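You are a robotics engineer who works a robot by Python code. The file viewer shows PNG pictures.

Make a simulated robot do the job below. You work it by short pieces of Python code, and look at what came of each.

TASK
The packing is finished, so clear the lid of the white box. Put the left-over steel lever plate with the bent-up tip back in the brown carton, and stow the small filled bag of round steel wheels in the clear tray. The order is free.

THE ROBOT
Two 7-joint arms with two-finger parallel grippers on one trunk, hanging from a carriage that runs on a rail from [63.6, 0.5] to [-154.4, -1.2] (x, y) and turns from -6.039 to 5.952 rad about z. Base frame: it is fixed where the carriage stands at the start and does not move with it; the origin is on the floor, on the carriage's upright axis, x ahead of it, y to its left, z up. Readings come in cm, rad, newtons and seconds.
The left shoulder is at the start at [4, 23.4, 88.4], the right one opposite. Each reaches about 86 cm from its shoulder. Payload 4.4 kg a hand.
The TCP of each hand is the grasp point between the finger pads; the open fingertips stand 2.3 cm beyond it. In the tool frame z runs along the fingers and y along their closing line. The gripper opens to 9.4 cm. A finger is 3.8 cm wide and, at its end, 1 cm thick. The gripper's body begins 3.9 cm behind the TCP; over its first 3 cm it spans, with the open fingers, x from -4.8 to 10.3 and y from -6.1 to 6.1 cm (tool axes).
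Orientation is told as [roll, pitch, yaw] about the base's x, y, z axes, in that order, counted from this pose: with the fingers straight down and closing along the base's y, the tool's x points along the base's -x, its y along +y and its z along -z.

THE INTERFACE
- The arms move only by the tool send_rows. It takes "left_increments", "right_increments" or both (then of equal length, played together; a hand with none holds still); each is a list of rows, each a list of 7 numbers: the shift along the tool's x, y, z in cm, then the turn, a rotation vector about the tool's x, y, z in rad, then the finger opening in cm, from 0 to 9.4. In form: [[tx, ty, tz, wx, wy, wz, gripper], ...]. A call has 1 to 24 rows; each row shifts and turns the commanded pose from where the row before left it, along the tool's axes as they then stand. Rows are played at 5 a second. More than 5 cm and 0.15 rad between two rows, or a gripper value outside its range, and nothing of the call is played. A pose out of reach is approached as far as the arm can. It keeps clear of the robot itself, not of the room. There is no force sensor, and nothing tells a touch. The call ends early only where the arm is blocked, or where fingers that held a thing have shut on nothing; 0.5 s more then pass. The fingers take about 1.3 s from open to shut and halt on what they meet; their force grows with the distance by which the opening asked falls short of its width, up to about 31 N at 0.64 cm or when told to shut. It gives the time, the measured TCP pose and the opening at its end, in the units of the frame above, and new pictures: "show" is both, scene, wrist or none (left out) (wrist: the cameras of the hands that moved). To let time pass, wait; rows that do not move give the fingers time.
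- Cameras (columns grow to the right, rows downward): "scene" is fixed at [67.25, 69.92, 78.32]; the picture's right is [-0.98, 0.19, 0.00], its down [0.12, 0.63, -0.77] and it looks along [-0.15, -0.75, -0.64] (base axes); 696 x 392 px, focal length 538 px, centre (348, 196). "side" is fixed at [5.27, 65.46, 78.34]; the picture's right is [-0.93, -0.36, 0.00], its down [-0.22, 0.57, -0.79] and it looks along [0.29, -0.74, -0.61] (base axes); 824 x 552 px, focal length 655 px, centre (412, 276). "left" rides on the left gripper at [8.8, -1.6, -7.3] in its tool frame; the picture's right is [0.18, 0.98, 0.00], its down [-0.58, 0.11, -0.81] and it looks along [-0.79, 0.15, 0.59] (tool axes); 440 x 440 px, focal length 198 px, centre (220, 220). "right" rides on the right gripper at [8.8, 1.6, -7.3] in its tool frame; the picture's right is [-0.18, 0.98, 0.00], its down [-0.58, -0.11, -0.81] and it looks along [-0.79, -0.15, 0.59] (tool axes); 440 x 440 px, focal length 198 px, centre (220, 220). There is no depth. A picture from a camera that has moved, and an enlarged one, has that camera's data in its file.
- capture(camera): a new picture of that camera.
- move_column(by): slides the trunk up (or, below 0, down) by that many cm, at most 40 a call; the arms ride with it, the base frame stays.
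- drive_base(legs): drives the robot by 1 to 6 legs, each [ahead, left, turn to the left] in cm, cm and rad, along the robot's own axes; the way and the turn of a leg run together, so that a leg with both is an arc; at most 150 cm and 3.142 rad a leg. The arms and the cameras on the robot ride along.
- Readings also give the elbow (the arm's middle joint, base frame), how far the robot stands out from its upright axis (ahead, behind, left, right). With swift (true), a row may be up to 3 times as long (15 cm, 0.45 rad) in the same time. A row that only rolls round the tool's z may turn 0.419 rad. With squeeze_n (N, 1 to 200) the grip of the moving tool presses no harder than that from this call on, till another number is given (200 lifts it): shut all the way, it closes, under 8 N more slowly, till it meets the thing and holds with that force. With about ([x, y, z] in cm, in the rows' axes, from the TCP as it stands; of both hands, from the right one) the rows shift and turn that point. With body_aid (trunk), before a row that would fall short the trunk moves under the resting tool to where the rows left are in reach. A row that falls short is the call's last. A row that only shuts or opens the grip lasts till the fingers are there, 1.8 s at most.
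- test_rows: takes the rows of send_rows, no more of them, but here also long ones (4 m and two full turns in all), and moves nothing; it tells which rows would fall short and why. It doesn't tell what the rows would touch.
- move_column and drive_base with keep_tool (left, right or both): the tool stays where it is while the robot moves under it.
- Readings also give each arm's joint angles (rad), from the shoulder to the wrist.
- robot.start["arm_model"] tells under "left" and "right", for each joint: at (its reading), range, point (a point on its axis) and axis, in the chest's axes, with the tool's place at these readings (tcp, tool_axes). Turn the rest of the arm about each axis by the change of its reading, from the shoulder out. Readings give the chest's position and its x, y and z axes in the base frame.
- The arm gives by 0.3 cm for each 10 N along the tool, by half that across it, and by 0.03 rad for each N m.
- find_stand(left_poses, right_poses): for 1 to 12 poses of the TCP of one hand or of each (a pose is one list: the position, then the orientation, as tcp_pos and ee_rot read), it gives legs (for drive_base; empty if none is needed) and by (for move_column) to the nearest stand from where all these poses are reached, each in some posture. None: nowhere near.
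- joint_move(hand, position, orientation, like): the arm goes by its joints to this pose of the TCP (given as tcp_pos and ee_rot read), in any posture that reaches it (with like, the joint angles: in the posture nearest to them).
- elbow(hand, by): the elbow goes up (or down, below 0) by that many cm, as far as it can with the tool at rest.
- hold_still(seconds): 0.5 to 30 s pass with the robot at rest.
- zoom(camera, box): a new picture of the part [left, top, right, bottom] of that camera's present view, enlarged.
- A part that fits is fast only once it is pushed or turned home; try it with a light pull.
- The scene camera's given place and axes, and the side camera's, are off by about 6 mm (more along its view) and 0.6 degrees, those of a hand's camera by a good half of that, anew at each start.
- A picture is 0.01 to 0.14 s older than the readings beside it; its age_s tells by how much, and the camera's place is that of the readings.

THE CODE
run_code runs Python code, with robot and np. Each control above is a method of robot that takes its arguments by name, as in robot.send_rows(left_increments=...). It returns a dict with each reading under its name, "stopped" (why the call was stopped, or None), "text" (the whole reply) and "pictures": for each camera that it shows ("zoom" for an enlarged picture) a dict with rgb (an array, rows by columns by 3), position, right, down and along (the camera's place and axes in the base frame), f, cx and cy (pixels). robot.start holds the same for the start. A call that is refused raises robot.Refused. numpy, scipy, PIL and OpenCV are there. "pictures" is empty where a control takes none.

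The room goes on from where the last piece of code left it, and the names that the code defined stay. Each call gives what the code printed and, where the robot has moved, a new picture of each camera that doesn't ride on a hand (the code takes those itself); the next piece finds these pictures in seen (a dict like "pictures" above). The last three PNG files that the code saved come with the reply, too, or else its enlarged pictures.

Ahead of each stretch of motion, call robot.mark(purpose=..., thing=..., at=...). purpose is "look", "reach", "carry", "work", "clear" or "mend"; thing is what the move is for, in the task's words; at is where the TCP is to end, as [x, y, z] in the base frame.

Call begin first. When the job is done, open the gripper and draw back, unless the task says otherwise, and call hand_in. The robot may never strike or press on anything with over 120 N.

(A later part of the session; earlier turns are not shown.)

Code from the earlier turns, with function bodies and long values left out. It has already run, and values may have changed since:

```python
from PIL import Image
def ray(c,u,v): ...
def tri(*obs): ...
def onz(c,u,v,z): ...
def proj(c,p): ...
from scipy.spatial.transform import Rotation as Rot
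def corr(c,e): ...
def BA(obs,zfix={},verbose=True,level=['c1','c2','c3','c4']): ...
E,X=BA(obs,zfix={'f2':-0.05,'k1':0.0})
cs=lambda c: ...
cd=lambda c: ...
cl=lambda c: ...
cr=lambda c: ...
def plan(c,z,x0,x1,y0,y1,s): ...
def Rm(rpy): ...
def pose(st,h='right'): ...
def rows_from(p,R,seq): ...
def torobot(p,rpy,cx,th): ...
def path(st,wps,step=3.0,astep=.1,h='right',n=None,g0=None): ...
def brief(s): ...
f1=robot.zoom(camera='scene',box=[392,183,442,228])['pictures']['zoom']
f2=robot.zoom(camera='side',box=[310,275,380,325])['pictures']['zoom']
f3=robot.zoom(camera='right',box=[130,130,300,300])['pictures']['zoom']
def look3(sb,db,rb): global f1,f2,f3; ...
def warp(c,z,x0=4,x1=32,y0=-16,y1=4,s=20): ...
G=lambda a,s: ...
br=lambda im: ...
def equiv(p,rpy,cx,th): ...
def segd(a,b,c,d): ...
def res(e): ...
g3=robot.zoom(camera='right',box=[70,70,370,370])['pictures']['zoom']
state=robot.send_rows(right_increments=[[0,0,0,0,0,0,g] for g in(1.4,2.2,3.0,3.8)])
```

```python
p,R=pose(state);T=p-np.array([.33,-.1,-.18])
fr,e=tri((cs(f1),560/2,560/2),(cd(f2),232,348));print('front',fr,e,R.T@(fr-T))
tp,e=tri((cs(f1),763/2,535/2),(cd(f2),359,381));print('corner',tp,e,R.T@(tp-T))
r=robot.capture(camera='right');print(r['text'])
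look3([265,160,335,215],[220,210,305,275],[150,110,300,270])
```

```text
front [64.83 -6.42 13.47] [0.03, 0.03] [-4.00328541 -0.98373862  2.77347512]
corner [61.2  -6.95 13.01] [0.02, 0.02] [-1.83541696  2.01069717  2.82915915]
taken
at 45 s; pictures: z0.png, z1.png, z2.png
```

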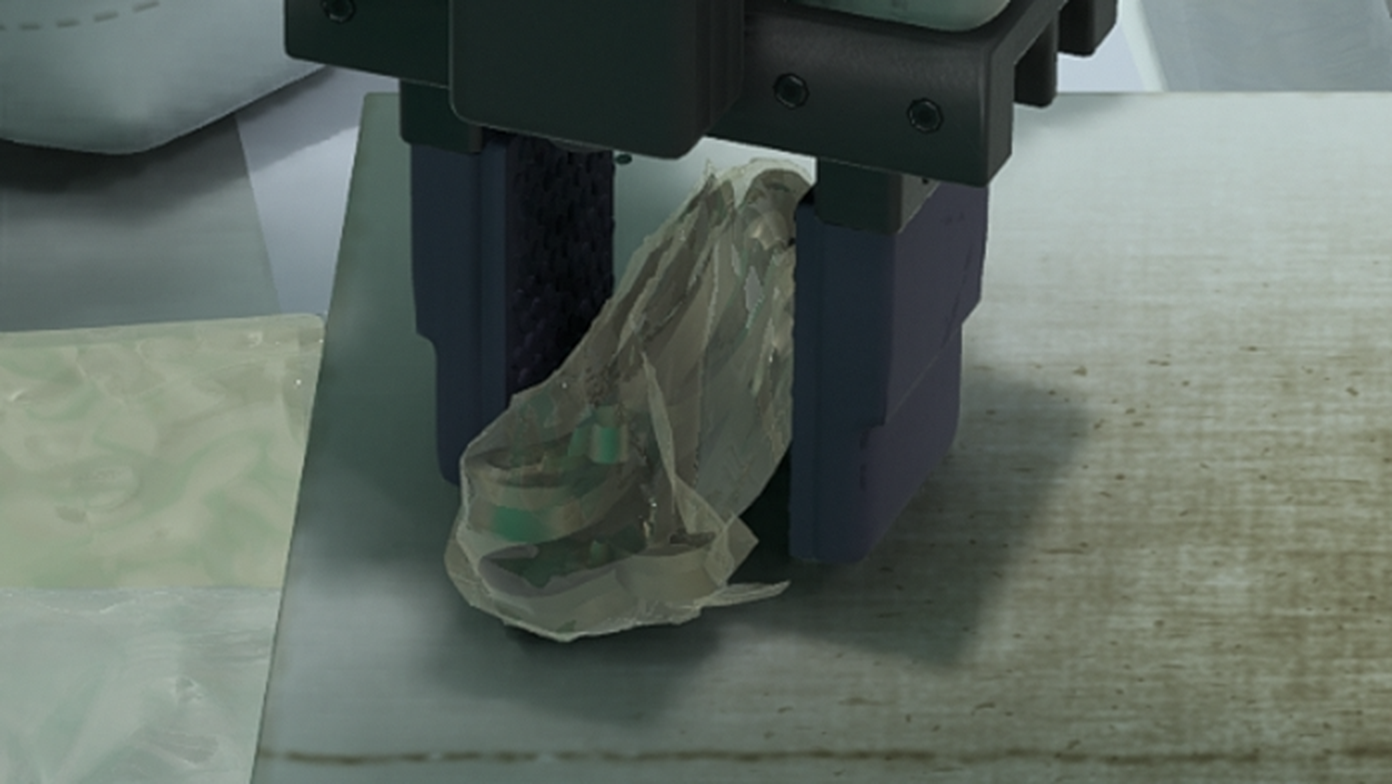

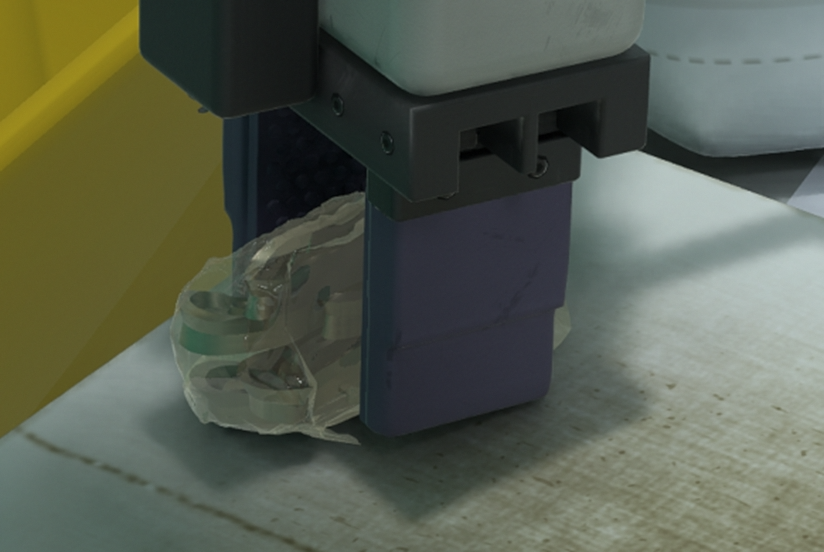

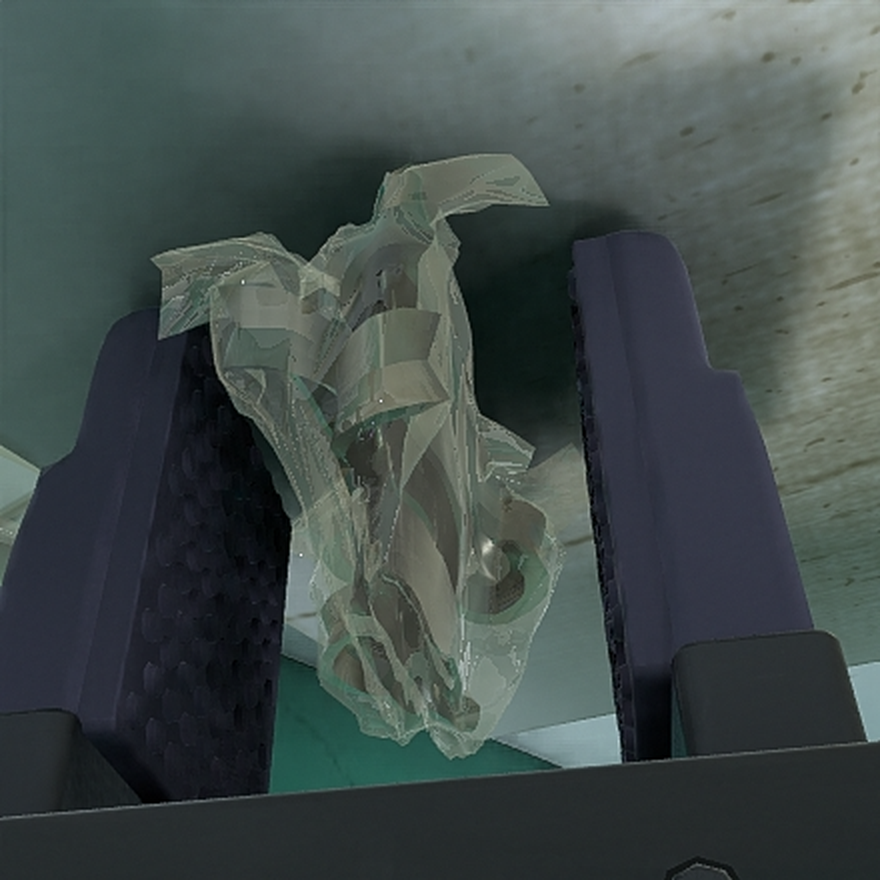

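```python
robot.mark(purpose='reach',thing='bag of round steel wheels',at=[62.25,-10.05,15.24])
state=robot.send_rows(right_increments=[[0,0,0,0,0,0,0]],squeeze_n=18);brief(state);stG=state
g3=robot.zoom(camera='right',box=[130,90,320,280])['pictures']['zoom']
if state['right_width']>0.4 and not state['stopped']:
    robot.mark(purpose='carry',thing='bag of round steel wheels',at=[83.4,-1.5,3.0])
    p=np.array(state['right_tcp_pos']);rot=state['right_ee_rot']
    state=robot.send_rows(right_increments=path(state,[(p+[0.2,0.2,3.0],rot,0)],step=1.0,g0=0));brief(state)
look3([255,150,345,215],[215,205,315,275],[130,90,320,280])
Image.fromarray(np.hstack([g3['rgb'],f3['rgb']])).resize((1760,880),Image.LANCZOS).save('z2.png')
```

```text
{'stopped': None, 't': 47.4, 'right_tcp_pos': [62.27, -10.04, 15.23], 'right_ee_rot': [0.005, -0.195, 1.1], 'right_width': 0.76, 'right_elbow': [64.02, -27.68, 59.96], 'right_joint angles': [-0.796, 0.028, -0.29, 1.326, -0.614, -0.424, 0.84], 'chest position': [50.1, 0.42, 88.4]}
rows 4 max step 0.92 0.0
{'stopped': None, 't': 48.6, 'right_tcp_pos': [62.42, -9.71, 18.18], 'right_ee_rot': [0.005, -0.193, 1.1], 'right_width': 0.76, 'right_elbow': [64.26, -29.78, 61.85], 'right_joint angles': [-0.86, 0.063, -0.319, 1.475, -0.557, -0.506, 0.798], 'chest position': [50.09, 0.41, 88.4]}
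at 49 s; pictures: scene, side, z0.png, z1.png, z2.png
```

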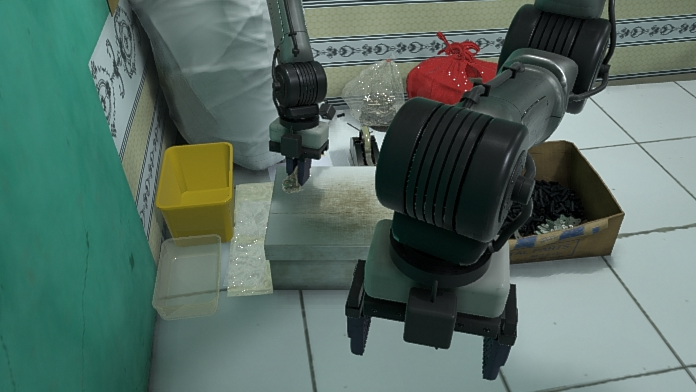

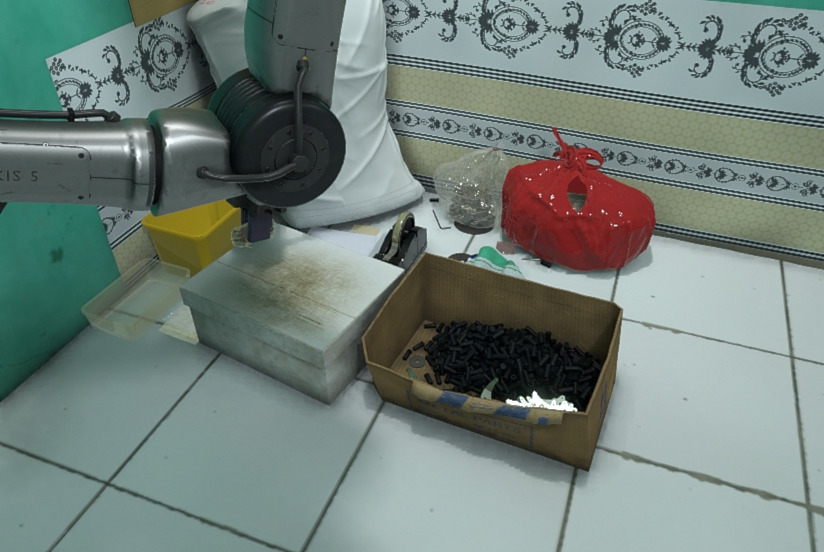

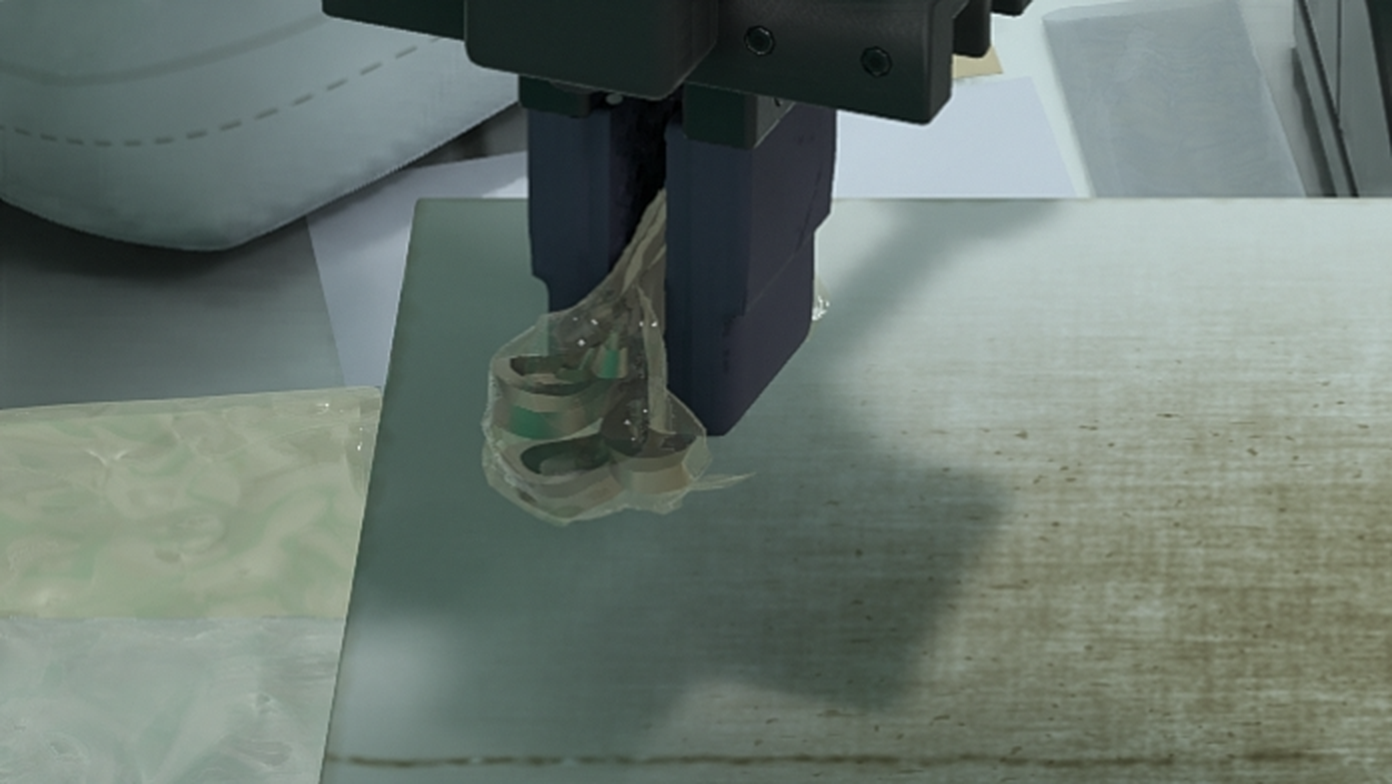

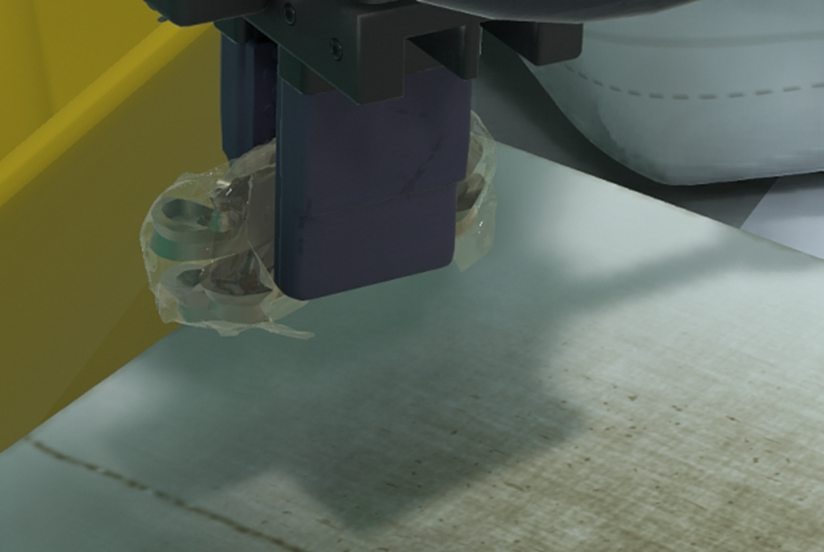

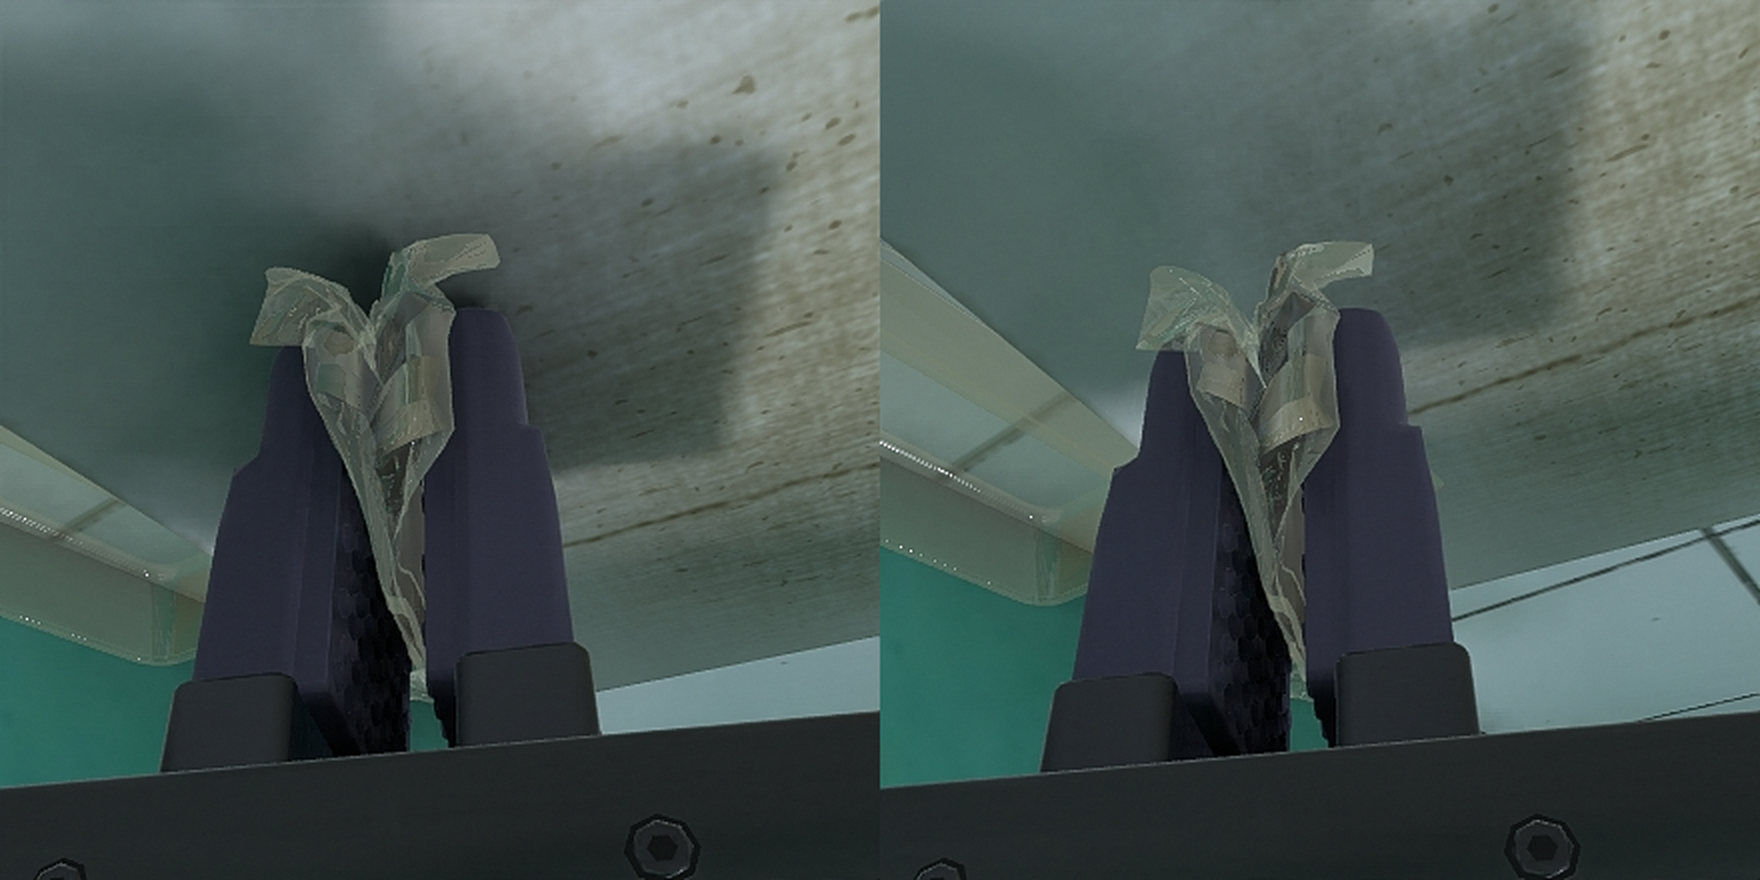

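```python
rows=path(state,[([68,-6.5,20],[0,-.2,.8],0),([79,-2.2,19],[0,-.2,.27],0),([83.1,-1.5,14],[0,-.2,.1],0),([83.4,-1.5,9.0],[0,-.2,.1],0)],step=2.2,astep=.1,g0=0)
p,R=pose(state);ed=(X['c2']-X['c1'])[:2];ed/=np.linalg.norm(ed);nrm=np.array([ed[1],-ed[0]])
for r in rows:
    p=p+R@r[:3];R=R@Rot.from_rotvec(r[3:6]).as_matrix();c=p-[.33,0,0]+R@[9.6,1.8,-8]
    print(p.round(1),'cam to lid',round(np.hypot(max(0,(c[:2]-X['c2'][:2])@nrm),max(0,c[2]-12.6)),1),'wrist x',(p-16.2*R[:,2])[0].round(1))
t=robot.test_rows(right_increments=rows+[[*map(float,R.T@[0,0,-6.2]),0,0,0,0]]);print(t['text'])
```

```text
rows 17 max step 2.42 0.108
[63.1 -9.2 18.5] cam to lid 11.9 wrist x 61.7
[64.1 -8.6 19. ] cam to lid 12.4 wrist x 62.5
[65.4 -7.9 19.5] cam to lid 12.9 wrist x 63.5
[66.8 -7.1 19.9] cam to lid 13.2 wrist x 64.8
[68.5 -6.2 20. ] cam to lid 13.3 wrist x 66.2
[70.5 -5.3 19.9] cam to lid 13.3 wrist x 68.0
[72.7 -4.4 19.8] cam to lid 13.2 wrist x 70.0
[74.9 -3.5 19.6] cam to lid 13.0 wrist x 72.1
[77.1 -2.7 19.4] cam to lid 12.7 wrist x 74.1
[78.9 -2.2 19. ] cam to lid 12.3 wrist x 75.8
[80.7 -1.9 18. ] cam to lid 11.3 wrist x 77.5
[82.2 -1.6 16.2] cam to lid 9.7 wrist x 79.0
[83.  -1.5 14.3] cam to lid 8.1 wrist x 79.8
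[83.2 -1.5 12.7] cam to lid 6.7 wrist x 80.0
[83.3 -1.5 11.2] cam to lid 5.4 wrist x 80.1
[83.4 -1.5 10. ] cam to lid 4.4 wrist x 80.2
[83.4 -1.5  9. ] cam to lid 3.8 wrist x 80.2
every row is in reach
at 49 s; pictures: scene, side
```

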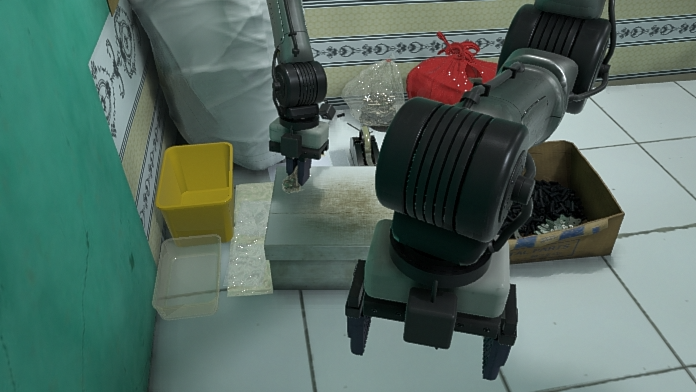

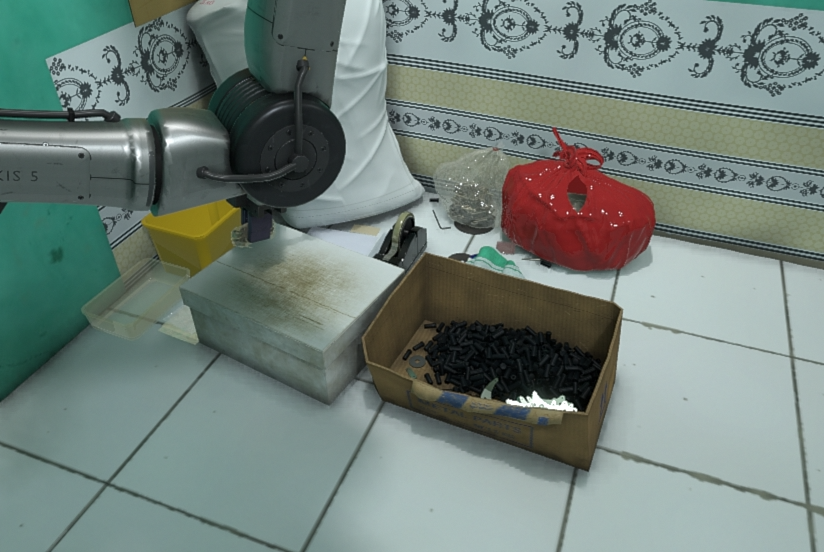

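```python
state=robot.send_rows(right_increments=rows);brief(state)
look3([130,190,310,325],[70,215,250,345],[70,70,370,370])
```

```text
{'stopped': None, 't': 52.5, 'right_tcp_pos': [83.44, -1.42, 9.16], 'right_ee_rot': [0.0, -0.21, 0.101], 'right_width': 0.76, 'right_elbow': [70.21, -16.23, 52.74], 'right_joint angles': [-0.4, 0.033, 0.113, 1.047, -0.195, -0.546, 1.157], 'chest position': [50.08, 0.43, 88.39]}
at 53 s; pictures: scene, side, z0.png, z1.png, z2.png
```

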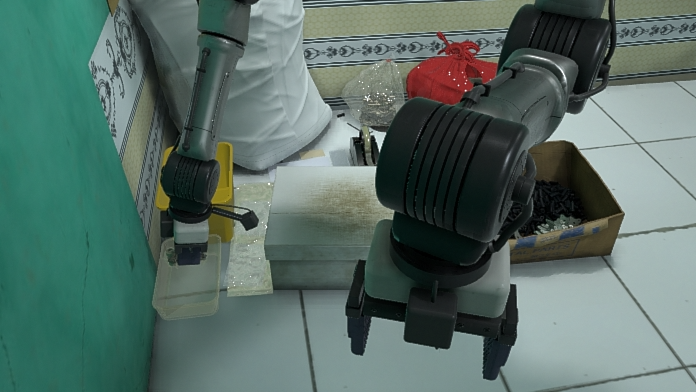

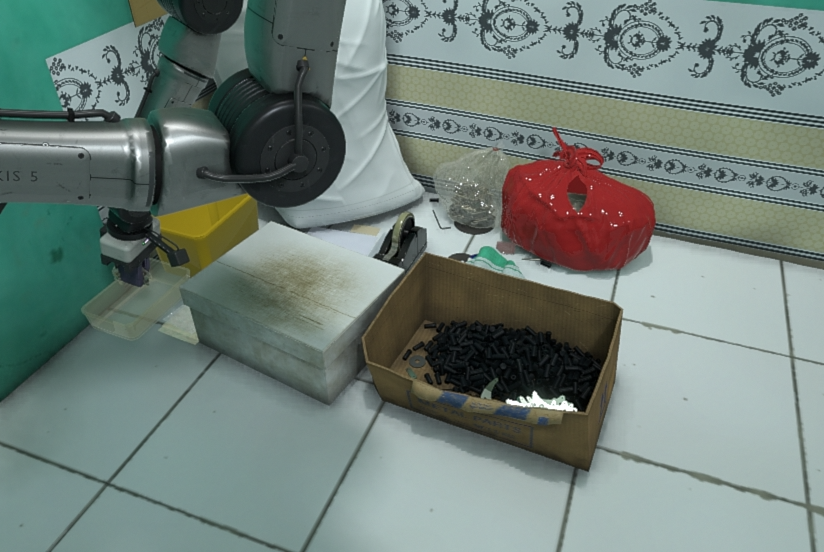

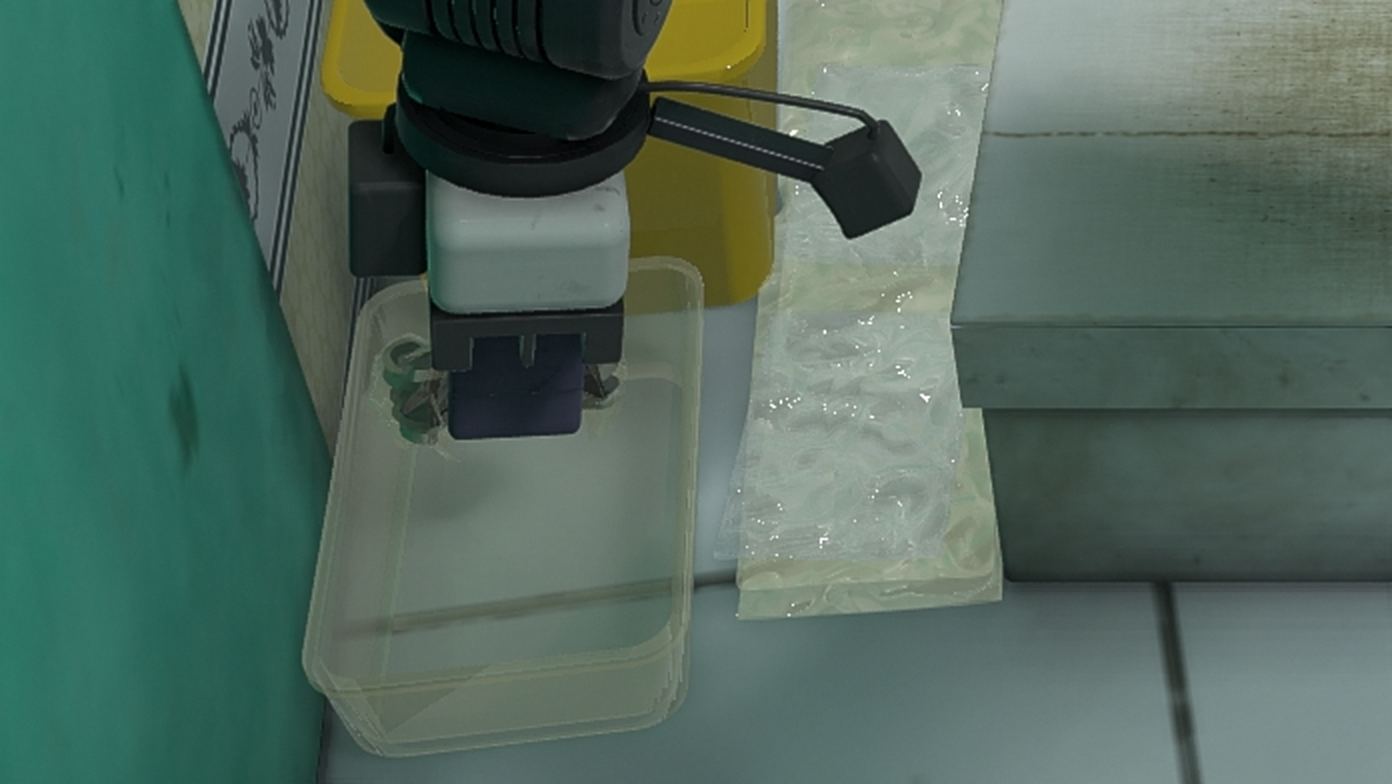

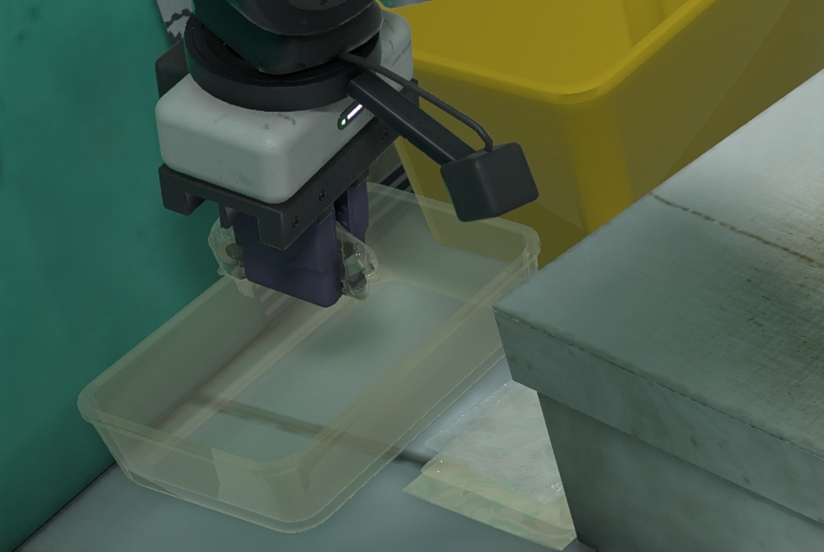

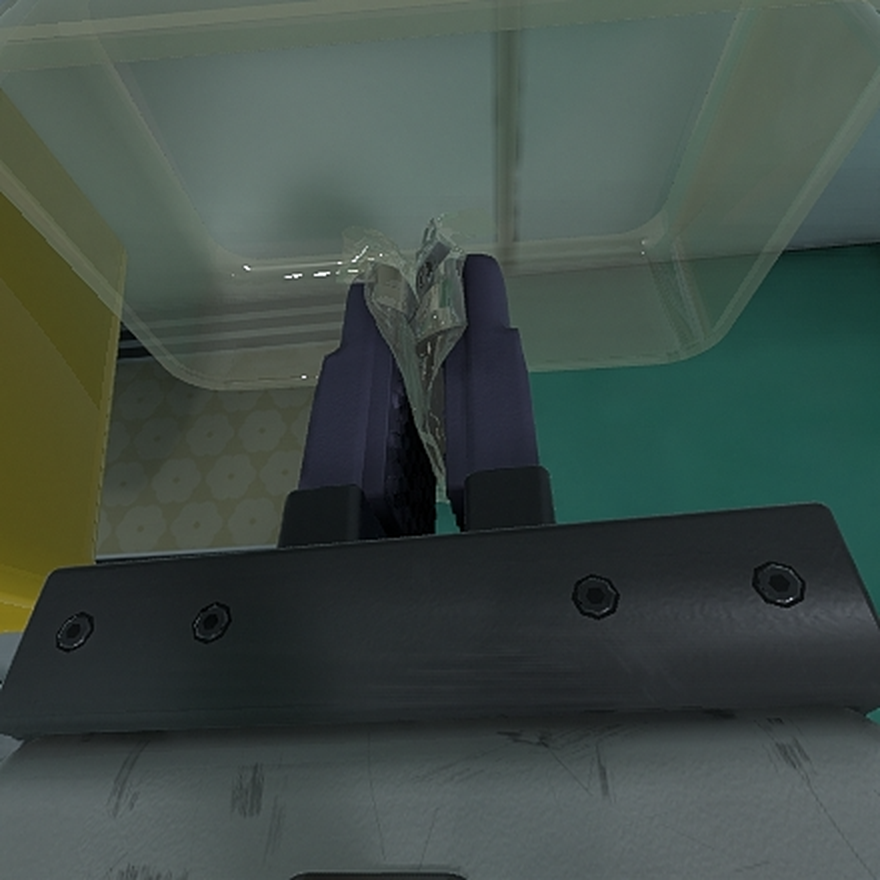

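```python
def ony(c,u,v,y):
    o,d=ray(c,u,v);return (o+d*(y-o[1])/d[1]).round(2)
p,R=pose(state)
b1=ony(cs(f1),370/2,385/2,-2.2);b2=ony(cs(f1),624/2,390/2,-1.6);cm,e=tri((cs(f1),921/2,178/2),(cd(f2),476,182))
ft,e2_=tri((cs(f1),578/2,432/2),(cd(f2),328,306))
print('bag ends',b1,b2,'camera corner',cm,e,'finger low corner',ft,e2_,'expected',(p+R@[1.8,1.3,2.2]).round(2))
dx=83.7-(b1[0]+b2[0])/2;print(dx)
if abs(dx)<.6 and cm[0]>70.3:
    q=np.array([p[0]+max(dx,0),p[1],3.0])
    robot.mark(purpose='carry',thing='bag of round steel wheels',at=[float(x) for x in q.round(1)])
    state=robot.send_rows(right_increments=path(state,[(q,[0,-.2,.1],0)],step=1.2,g0=0));brief(state)
    look3([130,200,310,335],[70,225,250,355],[70,70,370,370])
```

```text
bag ends [87.5  -2.2   7.96] [80.01 -1.6   7.01] camera corner [69.97  1.62 17.34] [0.06, 0.06] finger low corner [81.37 -0.13  6.93] [0.0, 0.0] expected [82.01 -0.26  6.63]
-0.05499999999999261
at 53 s; pictures: none, as the robot has not moved
```

```python
q=np.array([p[0]+.3,p[1]-.3,3.0])
rows=path(state,[([q[0]-.05,q[1]+.08,6.8],[0,-.2,.22],0),(q,[0,-.2,.25],0)],step=1.2,g0=0)
t=robot.test_rows(right_increments=rows);print(t['text'])
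if 'every row' in t['text']:
    robot.mark(purpose='carry',thing='bag of round steel wheels',at=[float(x) for x in q.round(1)])
    state=robot.send_rows(right_increments=rows);brief(state)
    look3([130,200,310,335],[70,225,250,355],[70,70,370,370])
```

```text
rows 7 max step 1.14 0.051
every row is in reach
{'stopped': None, 't': 57.3, 'right_tcp_pos': [83.86, -1.72, 3.48], 'right_ee_rot': [0.007, -0.198, 0.248], 'right_width': 0.75, 'right_elbow': [75.08, -7.88, 51.01], 'right_joint angles': [-0.147, 0.068, 0.11, 0.466, -0.3, -0.199, 1.131], 'chest position': [50.08, 0.44, 88.39]}
at 57 s; pictures: scene, side, z0.png, z1.png, z2.png
```

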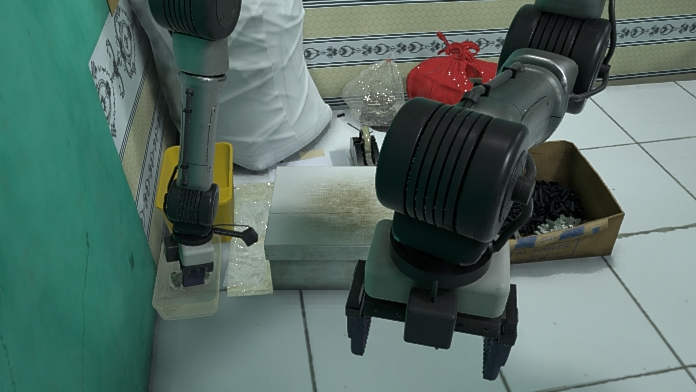

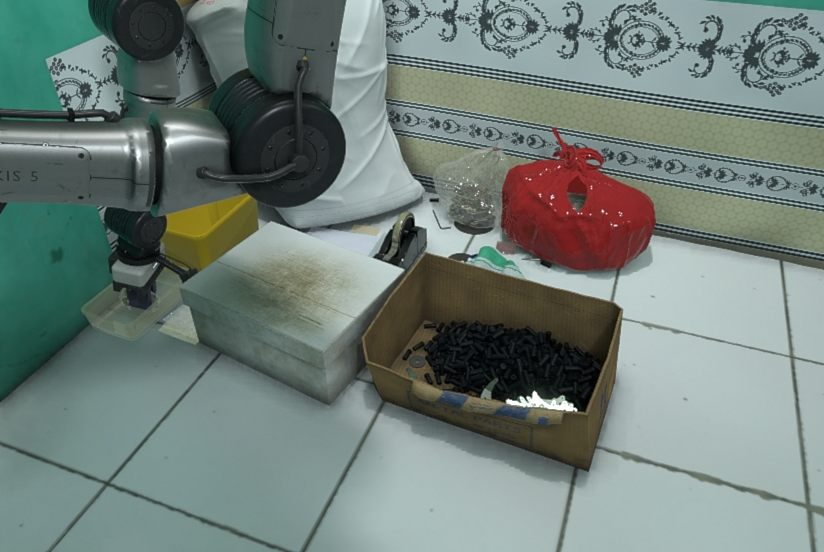

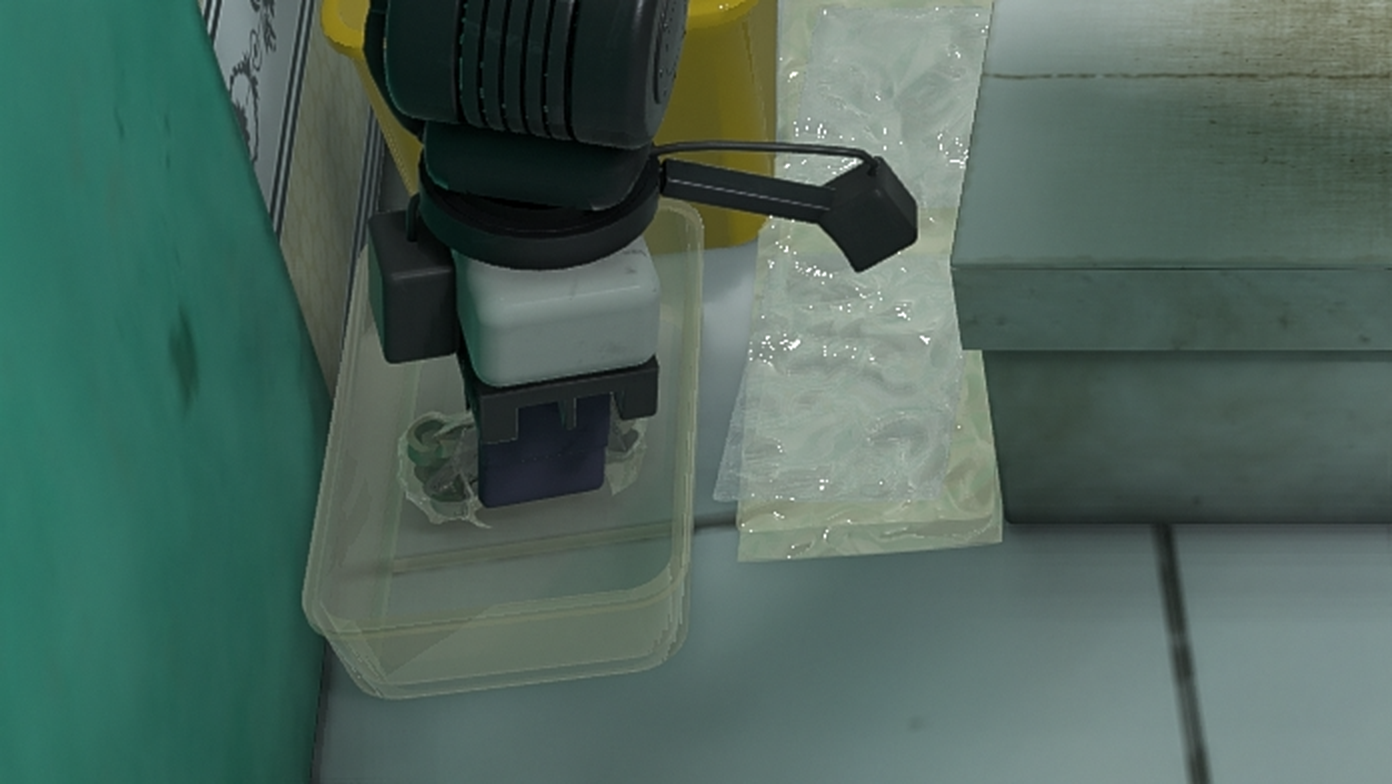

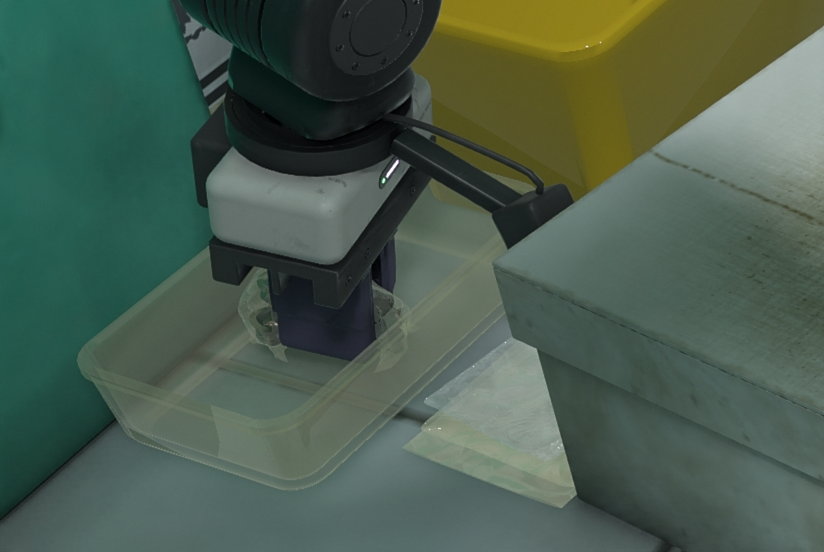

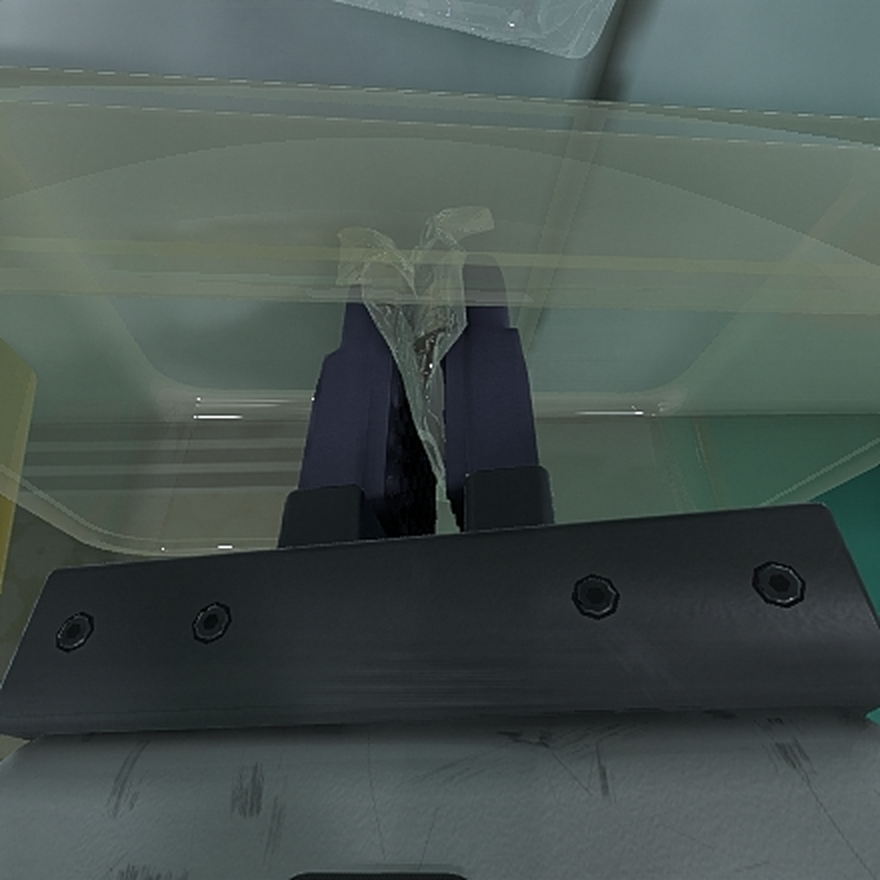

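```python
print('flap',tri((cs(f1),491/2,528/2),(cd(f2),287,363)),'finger',tri((cs(f1),602/2,488/2),(cd(f2),365,362)),tri((cs(f1),484/2,506/2),(cd(f2),281,344)))
print(state['text'])
look3([160,260,230,305],[112,278,172,318],[130,90,320,280])
```

```text
flap (array([85.08,  0.26,  0.82]), [0.07, 0.07]) finger (array([81.61, -0.58,  1.18]), [0.0, 0.0]) (array([85.11,  0.21,  1.82]), [0.07, 0.07])
t: 57.3
left_tcp_pos: [56.51, 44.79, 42.29]
left_ee_rot: [0.0, 0.0, 1.184]
left_width: 9.39
left_joint angles: [0.159, -0.065, -0.291, 1.695, -0.016, -1.866, 0.293]
left_elbow: [36.09, 19.91, 51.66]
right_tcp_pos: [83.86, -1.72, 3.48]
right_ee_rot: [0.007, -0.198, 0.248]
right_width: 0.75
right_joint angles: [-0.147, 0.068, 0.11, 0.466, -0.3, -0.199, 1.131]
right_elbow: [75.08, -7.88, 51.01]
right joints allow a turn about the tool's z of: [4.887, -6.283]
trunk travel left (down, up): [-2.1, 74.9]
robot x, y, heading: [49.67, 0.57, 1.182]
stands out: [48.4, 9.4, 29.5, 36.5]
chest position: [50.08, 0.44, 88.39]
chest axes: [[0.3785, 0.9256, 0.0001], [-0.9256, 0.3785, 0.0001], [0.0001, -0.0002, 1.0]]
at 61 s; pictures: z0.png, z1.png, z2.png
```

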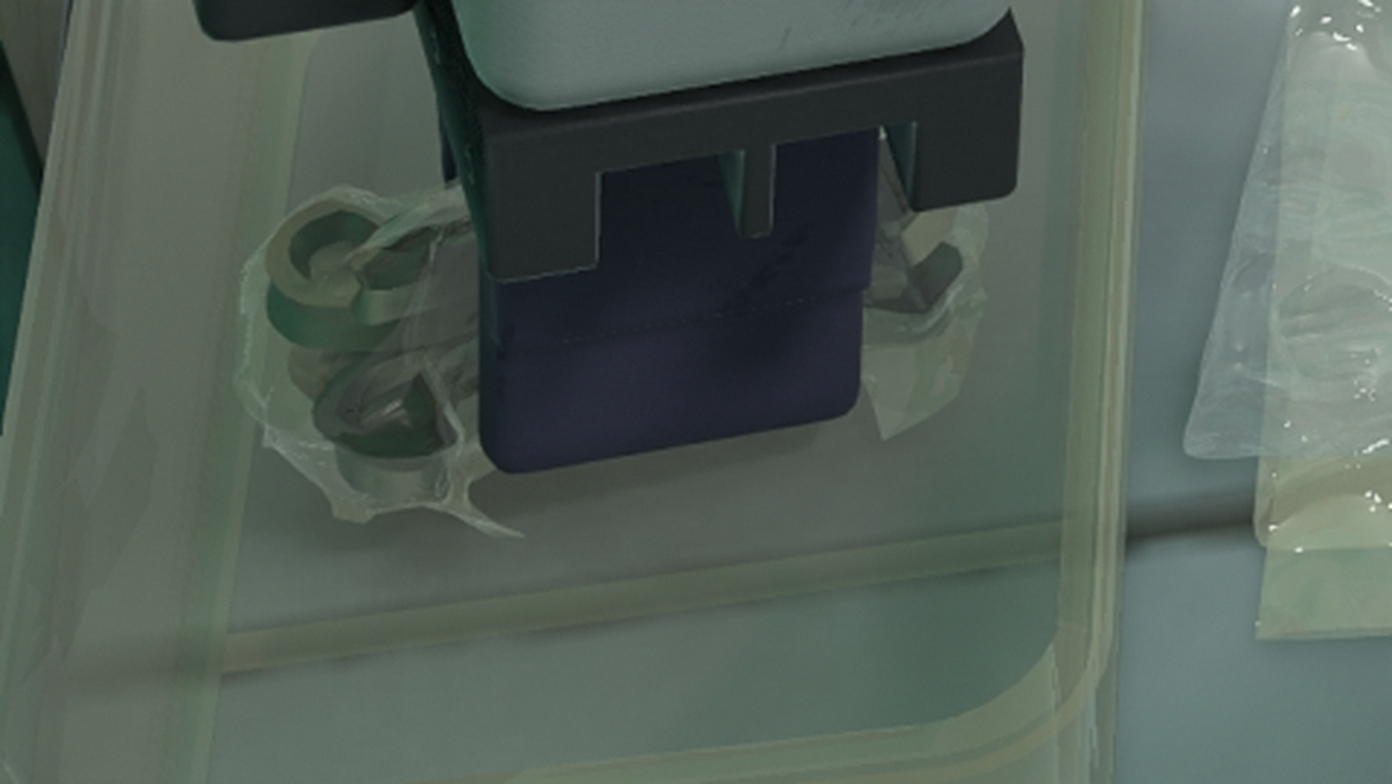

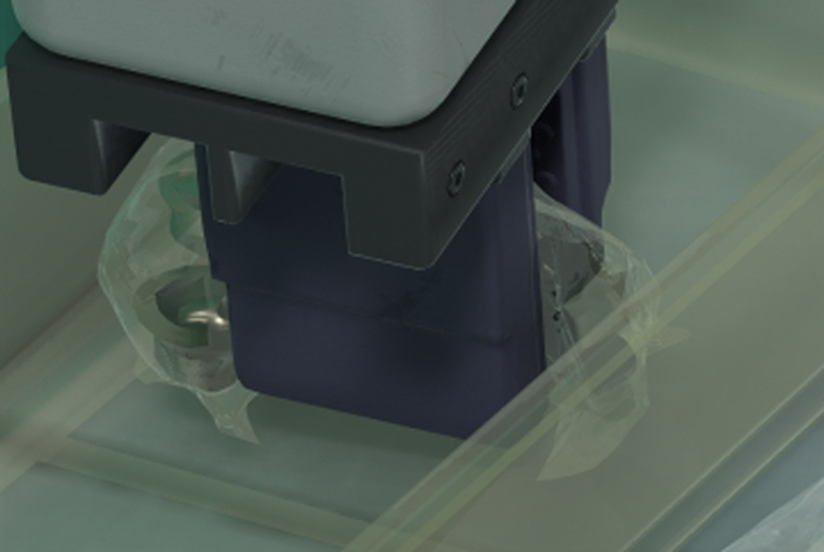

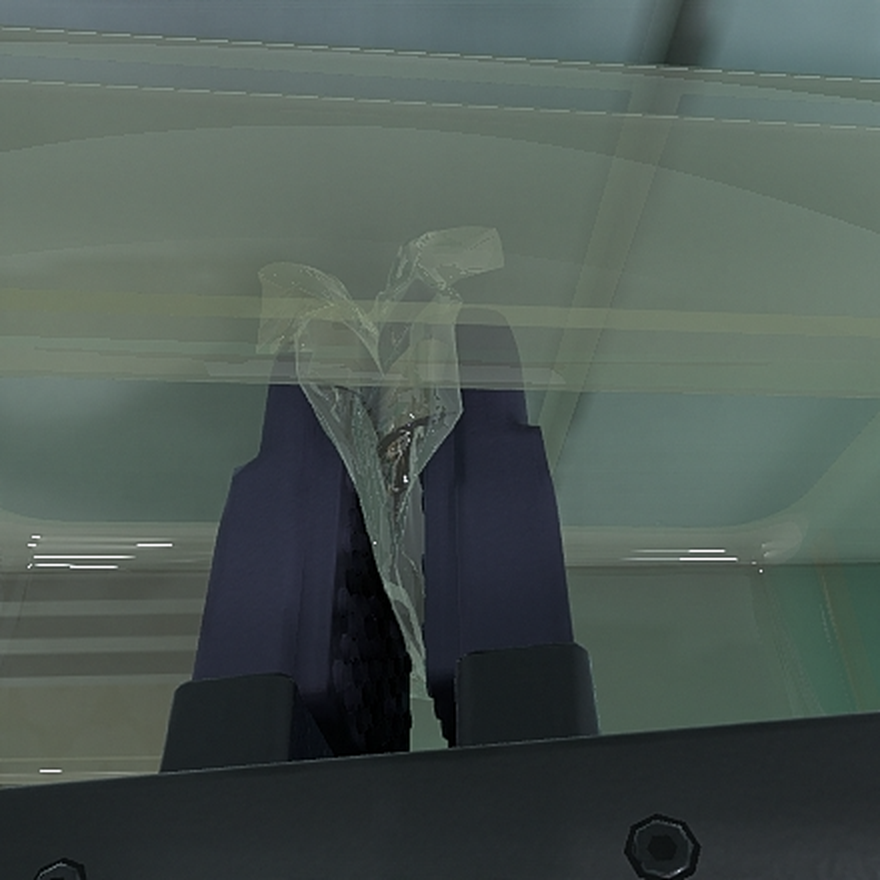

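```python
robot.mark(purpose='carry',thing='bag of round steel wheels',at=[83.8,-1.7,3.0])
state=robot.move_column(by=-0.5);brief(state)
robot.mark(purpose='clear',thing='bag of round steel wheels',at=[78,-1.5,27])
state=robot.send_rows(right_increments=[[0,0,0,0,0,0,6.5]]);brief(state)
look3([145,245,245,315],[95,268,190,332],[70,70,370,370])
```

```text
{'stopped': None, 't': 62.4, 'right_tcp_pos': [83.87, -1.71, 3.12], 'right_ee_rot': [0.007, -0.191, 0.248], 'right_width': 0.79, 'right_elbow': [74.95, -8.58, 50.57], 'right_joint angles': [-0.155, 0.077, 0.07, 0.487, -0.262, -0.218, 1.133], 'chest position': [50.12, 0.41, 87.9]}
{'stopped': None, 't': 63.7, 'right_tcp_pos': [83.76, -2.05, 2.87], 'right_ee_rot': [0.005, -0.182, 0.256], 'right_width': 6.41, 'right_elbow': [75.29, -8.33, 50.7], 'right_joint angles': [-0.152, 0.082, 0.049, 0.476, -0.234, -0.215, 1.121], 'chest position': [50.19, 0.3, 88.01]}
at 64 s; pictures: scene, side, z0.png, z1.png, z2.png
```

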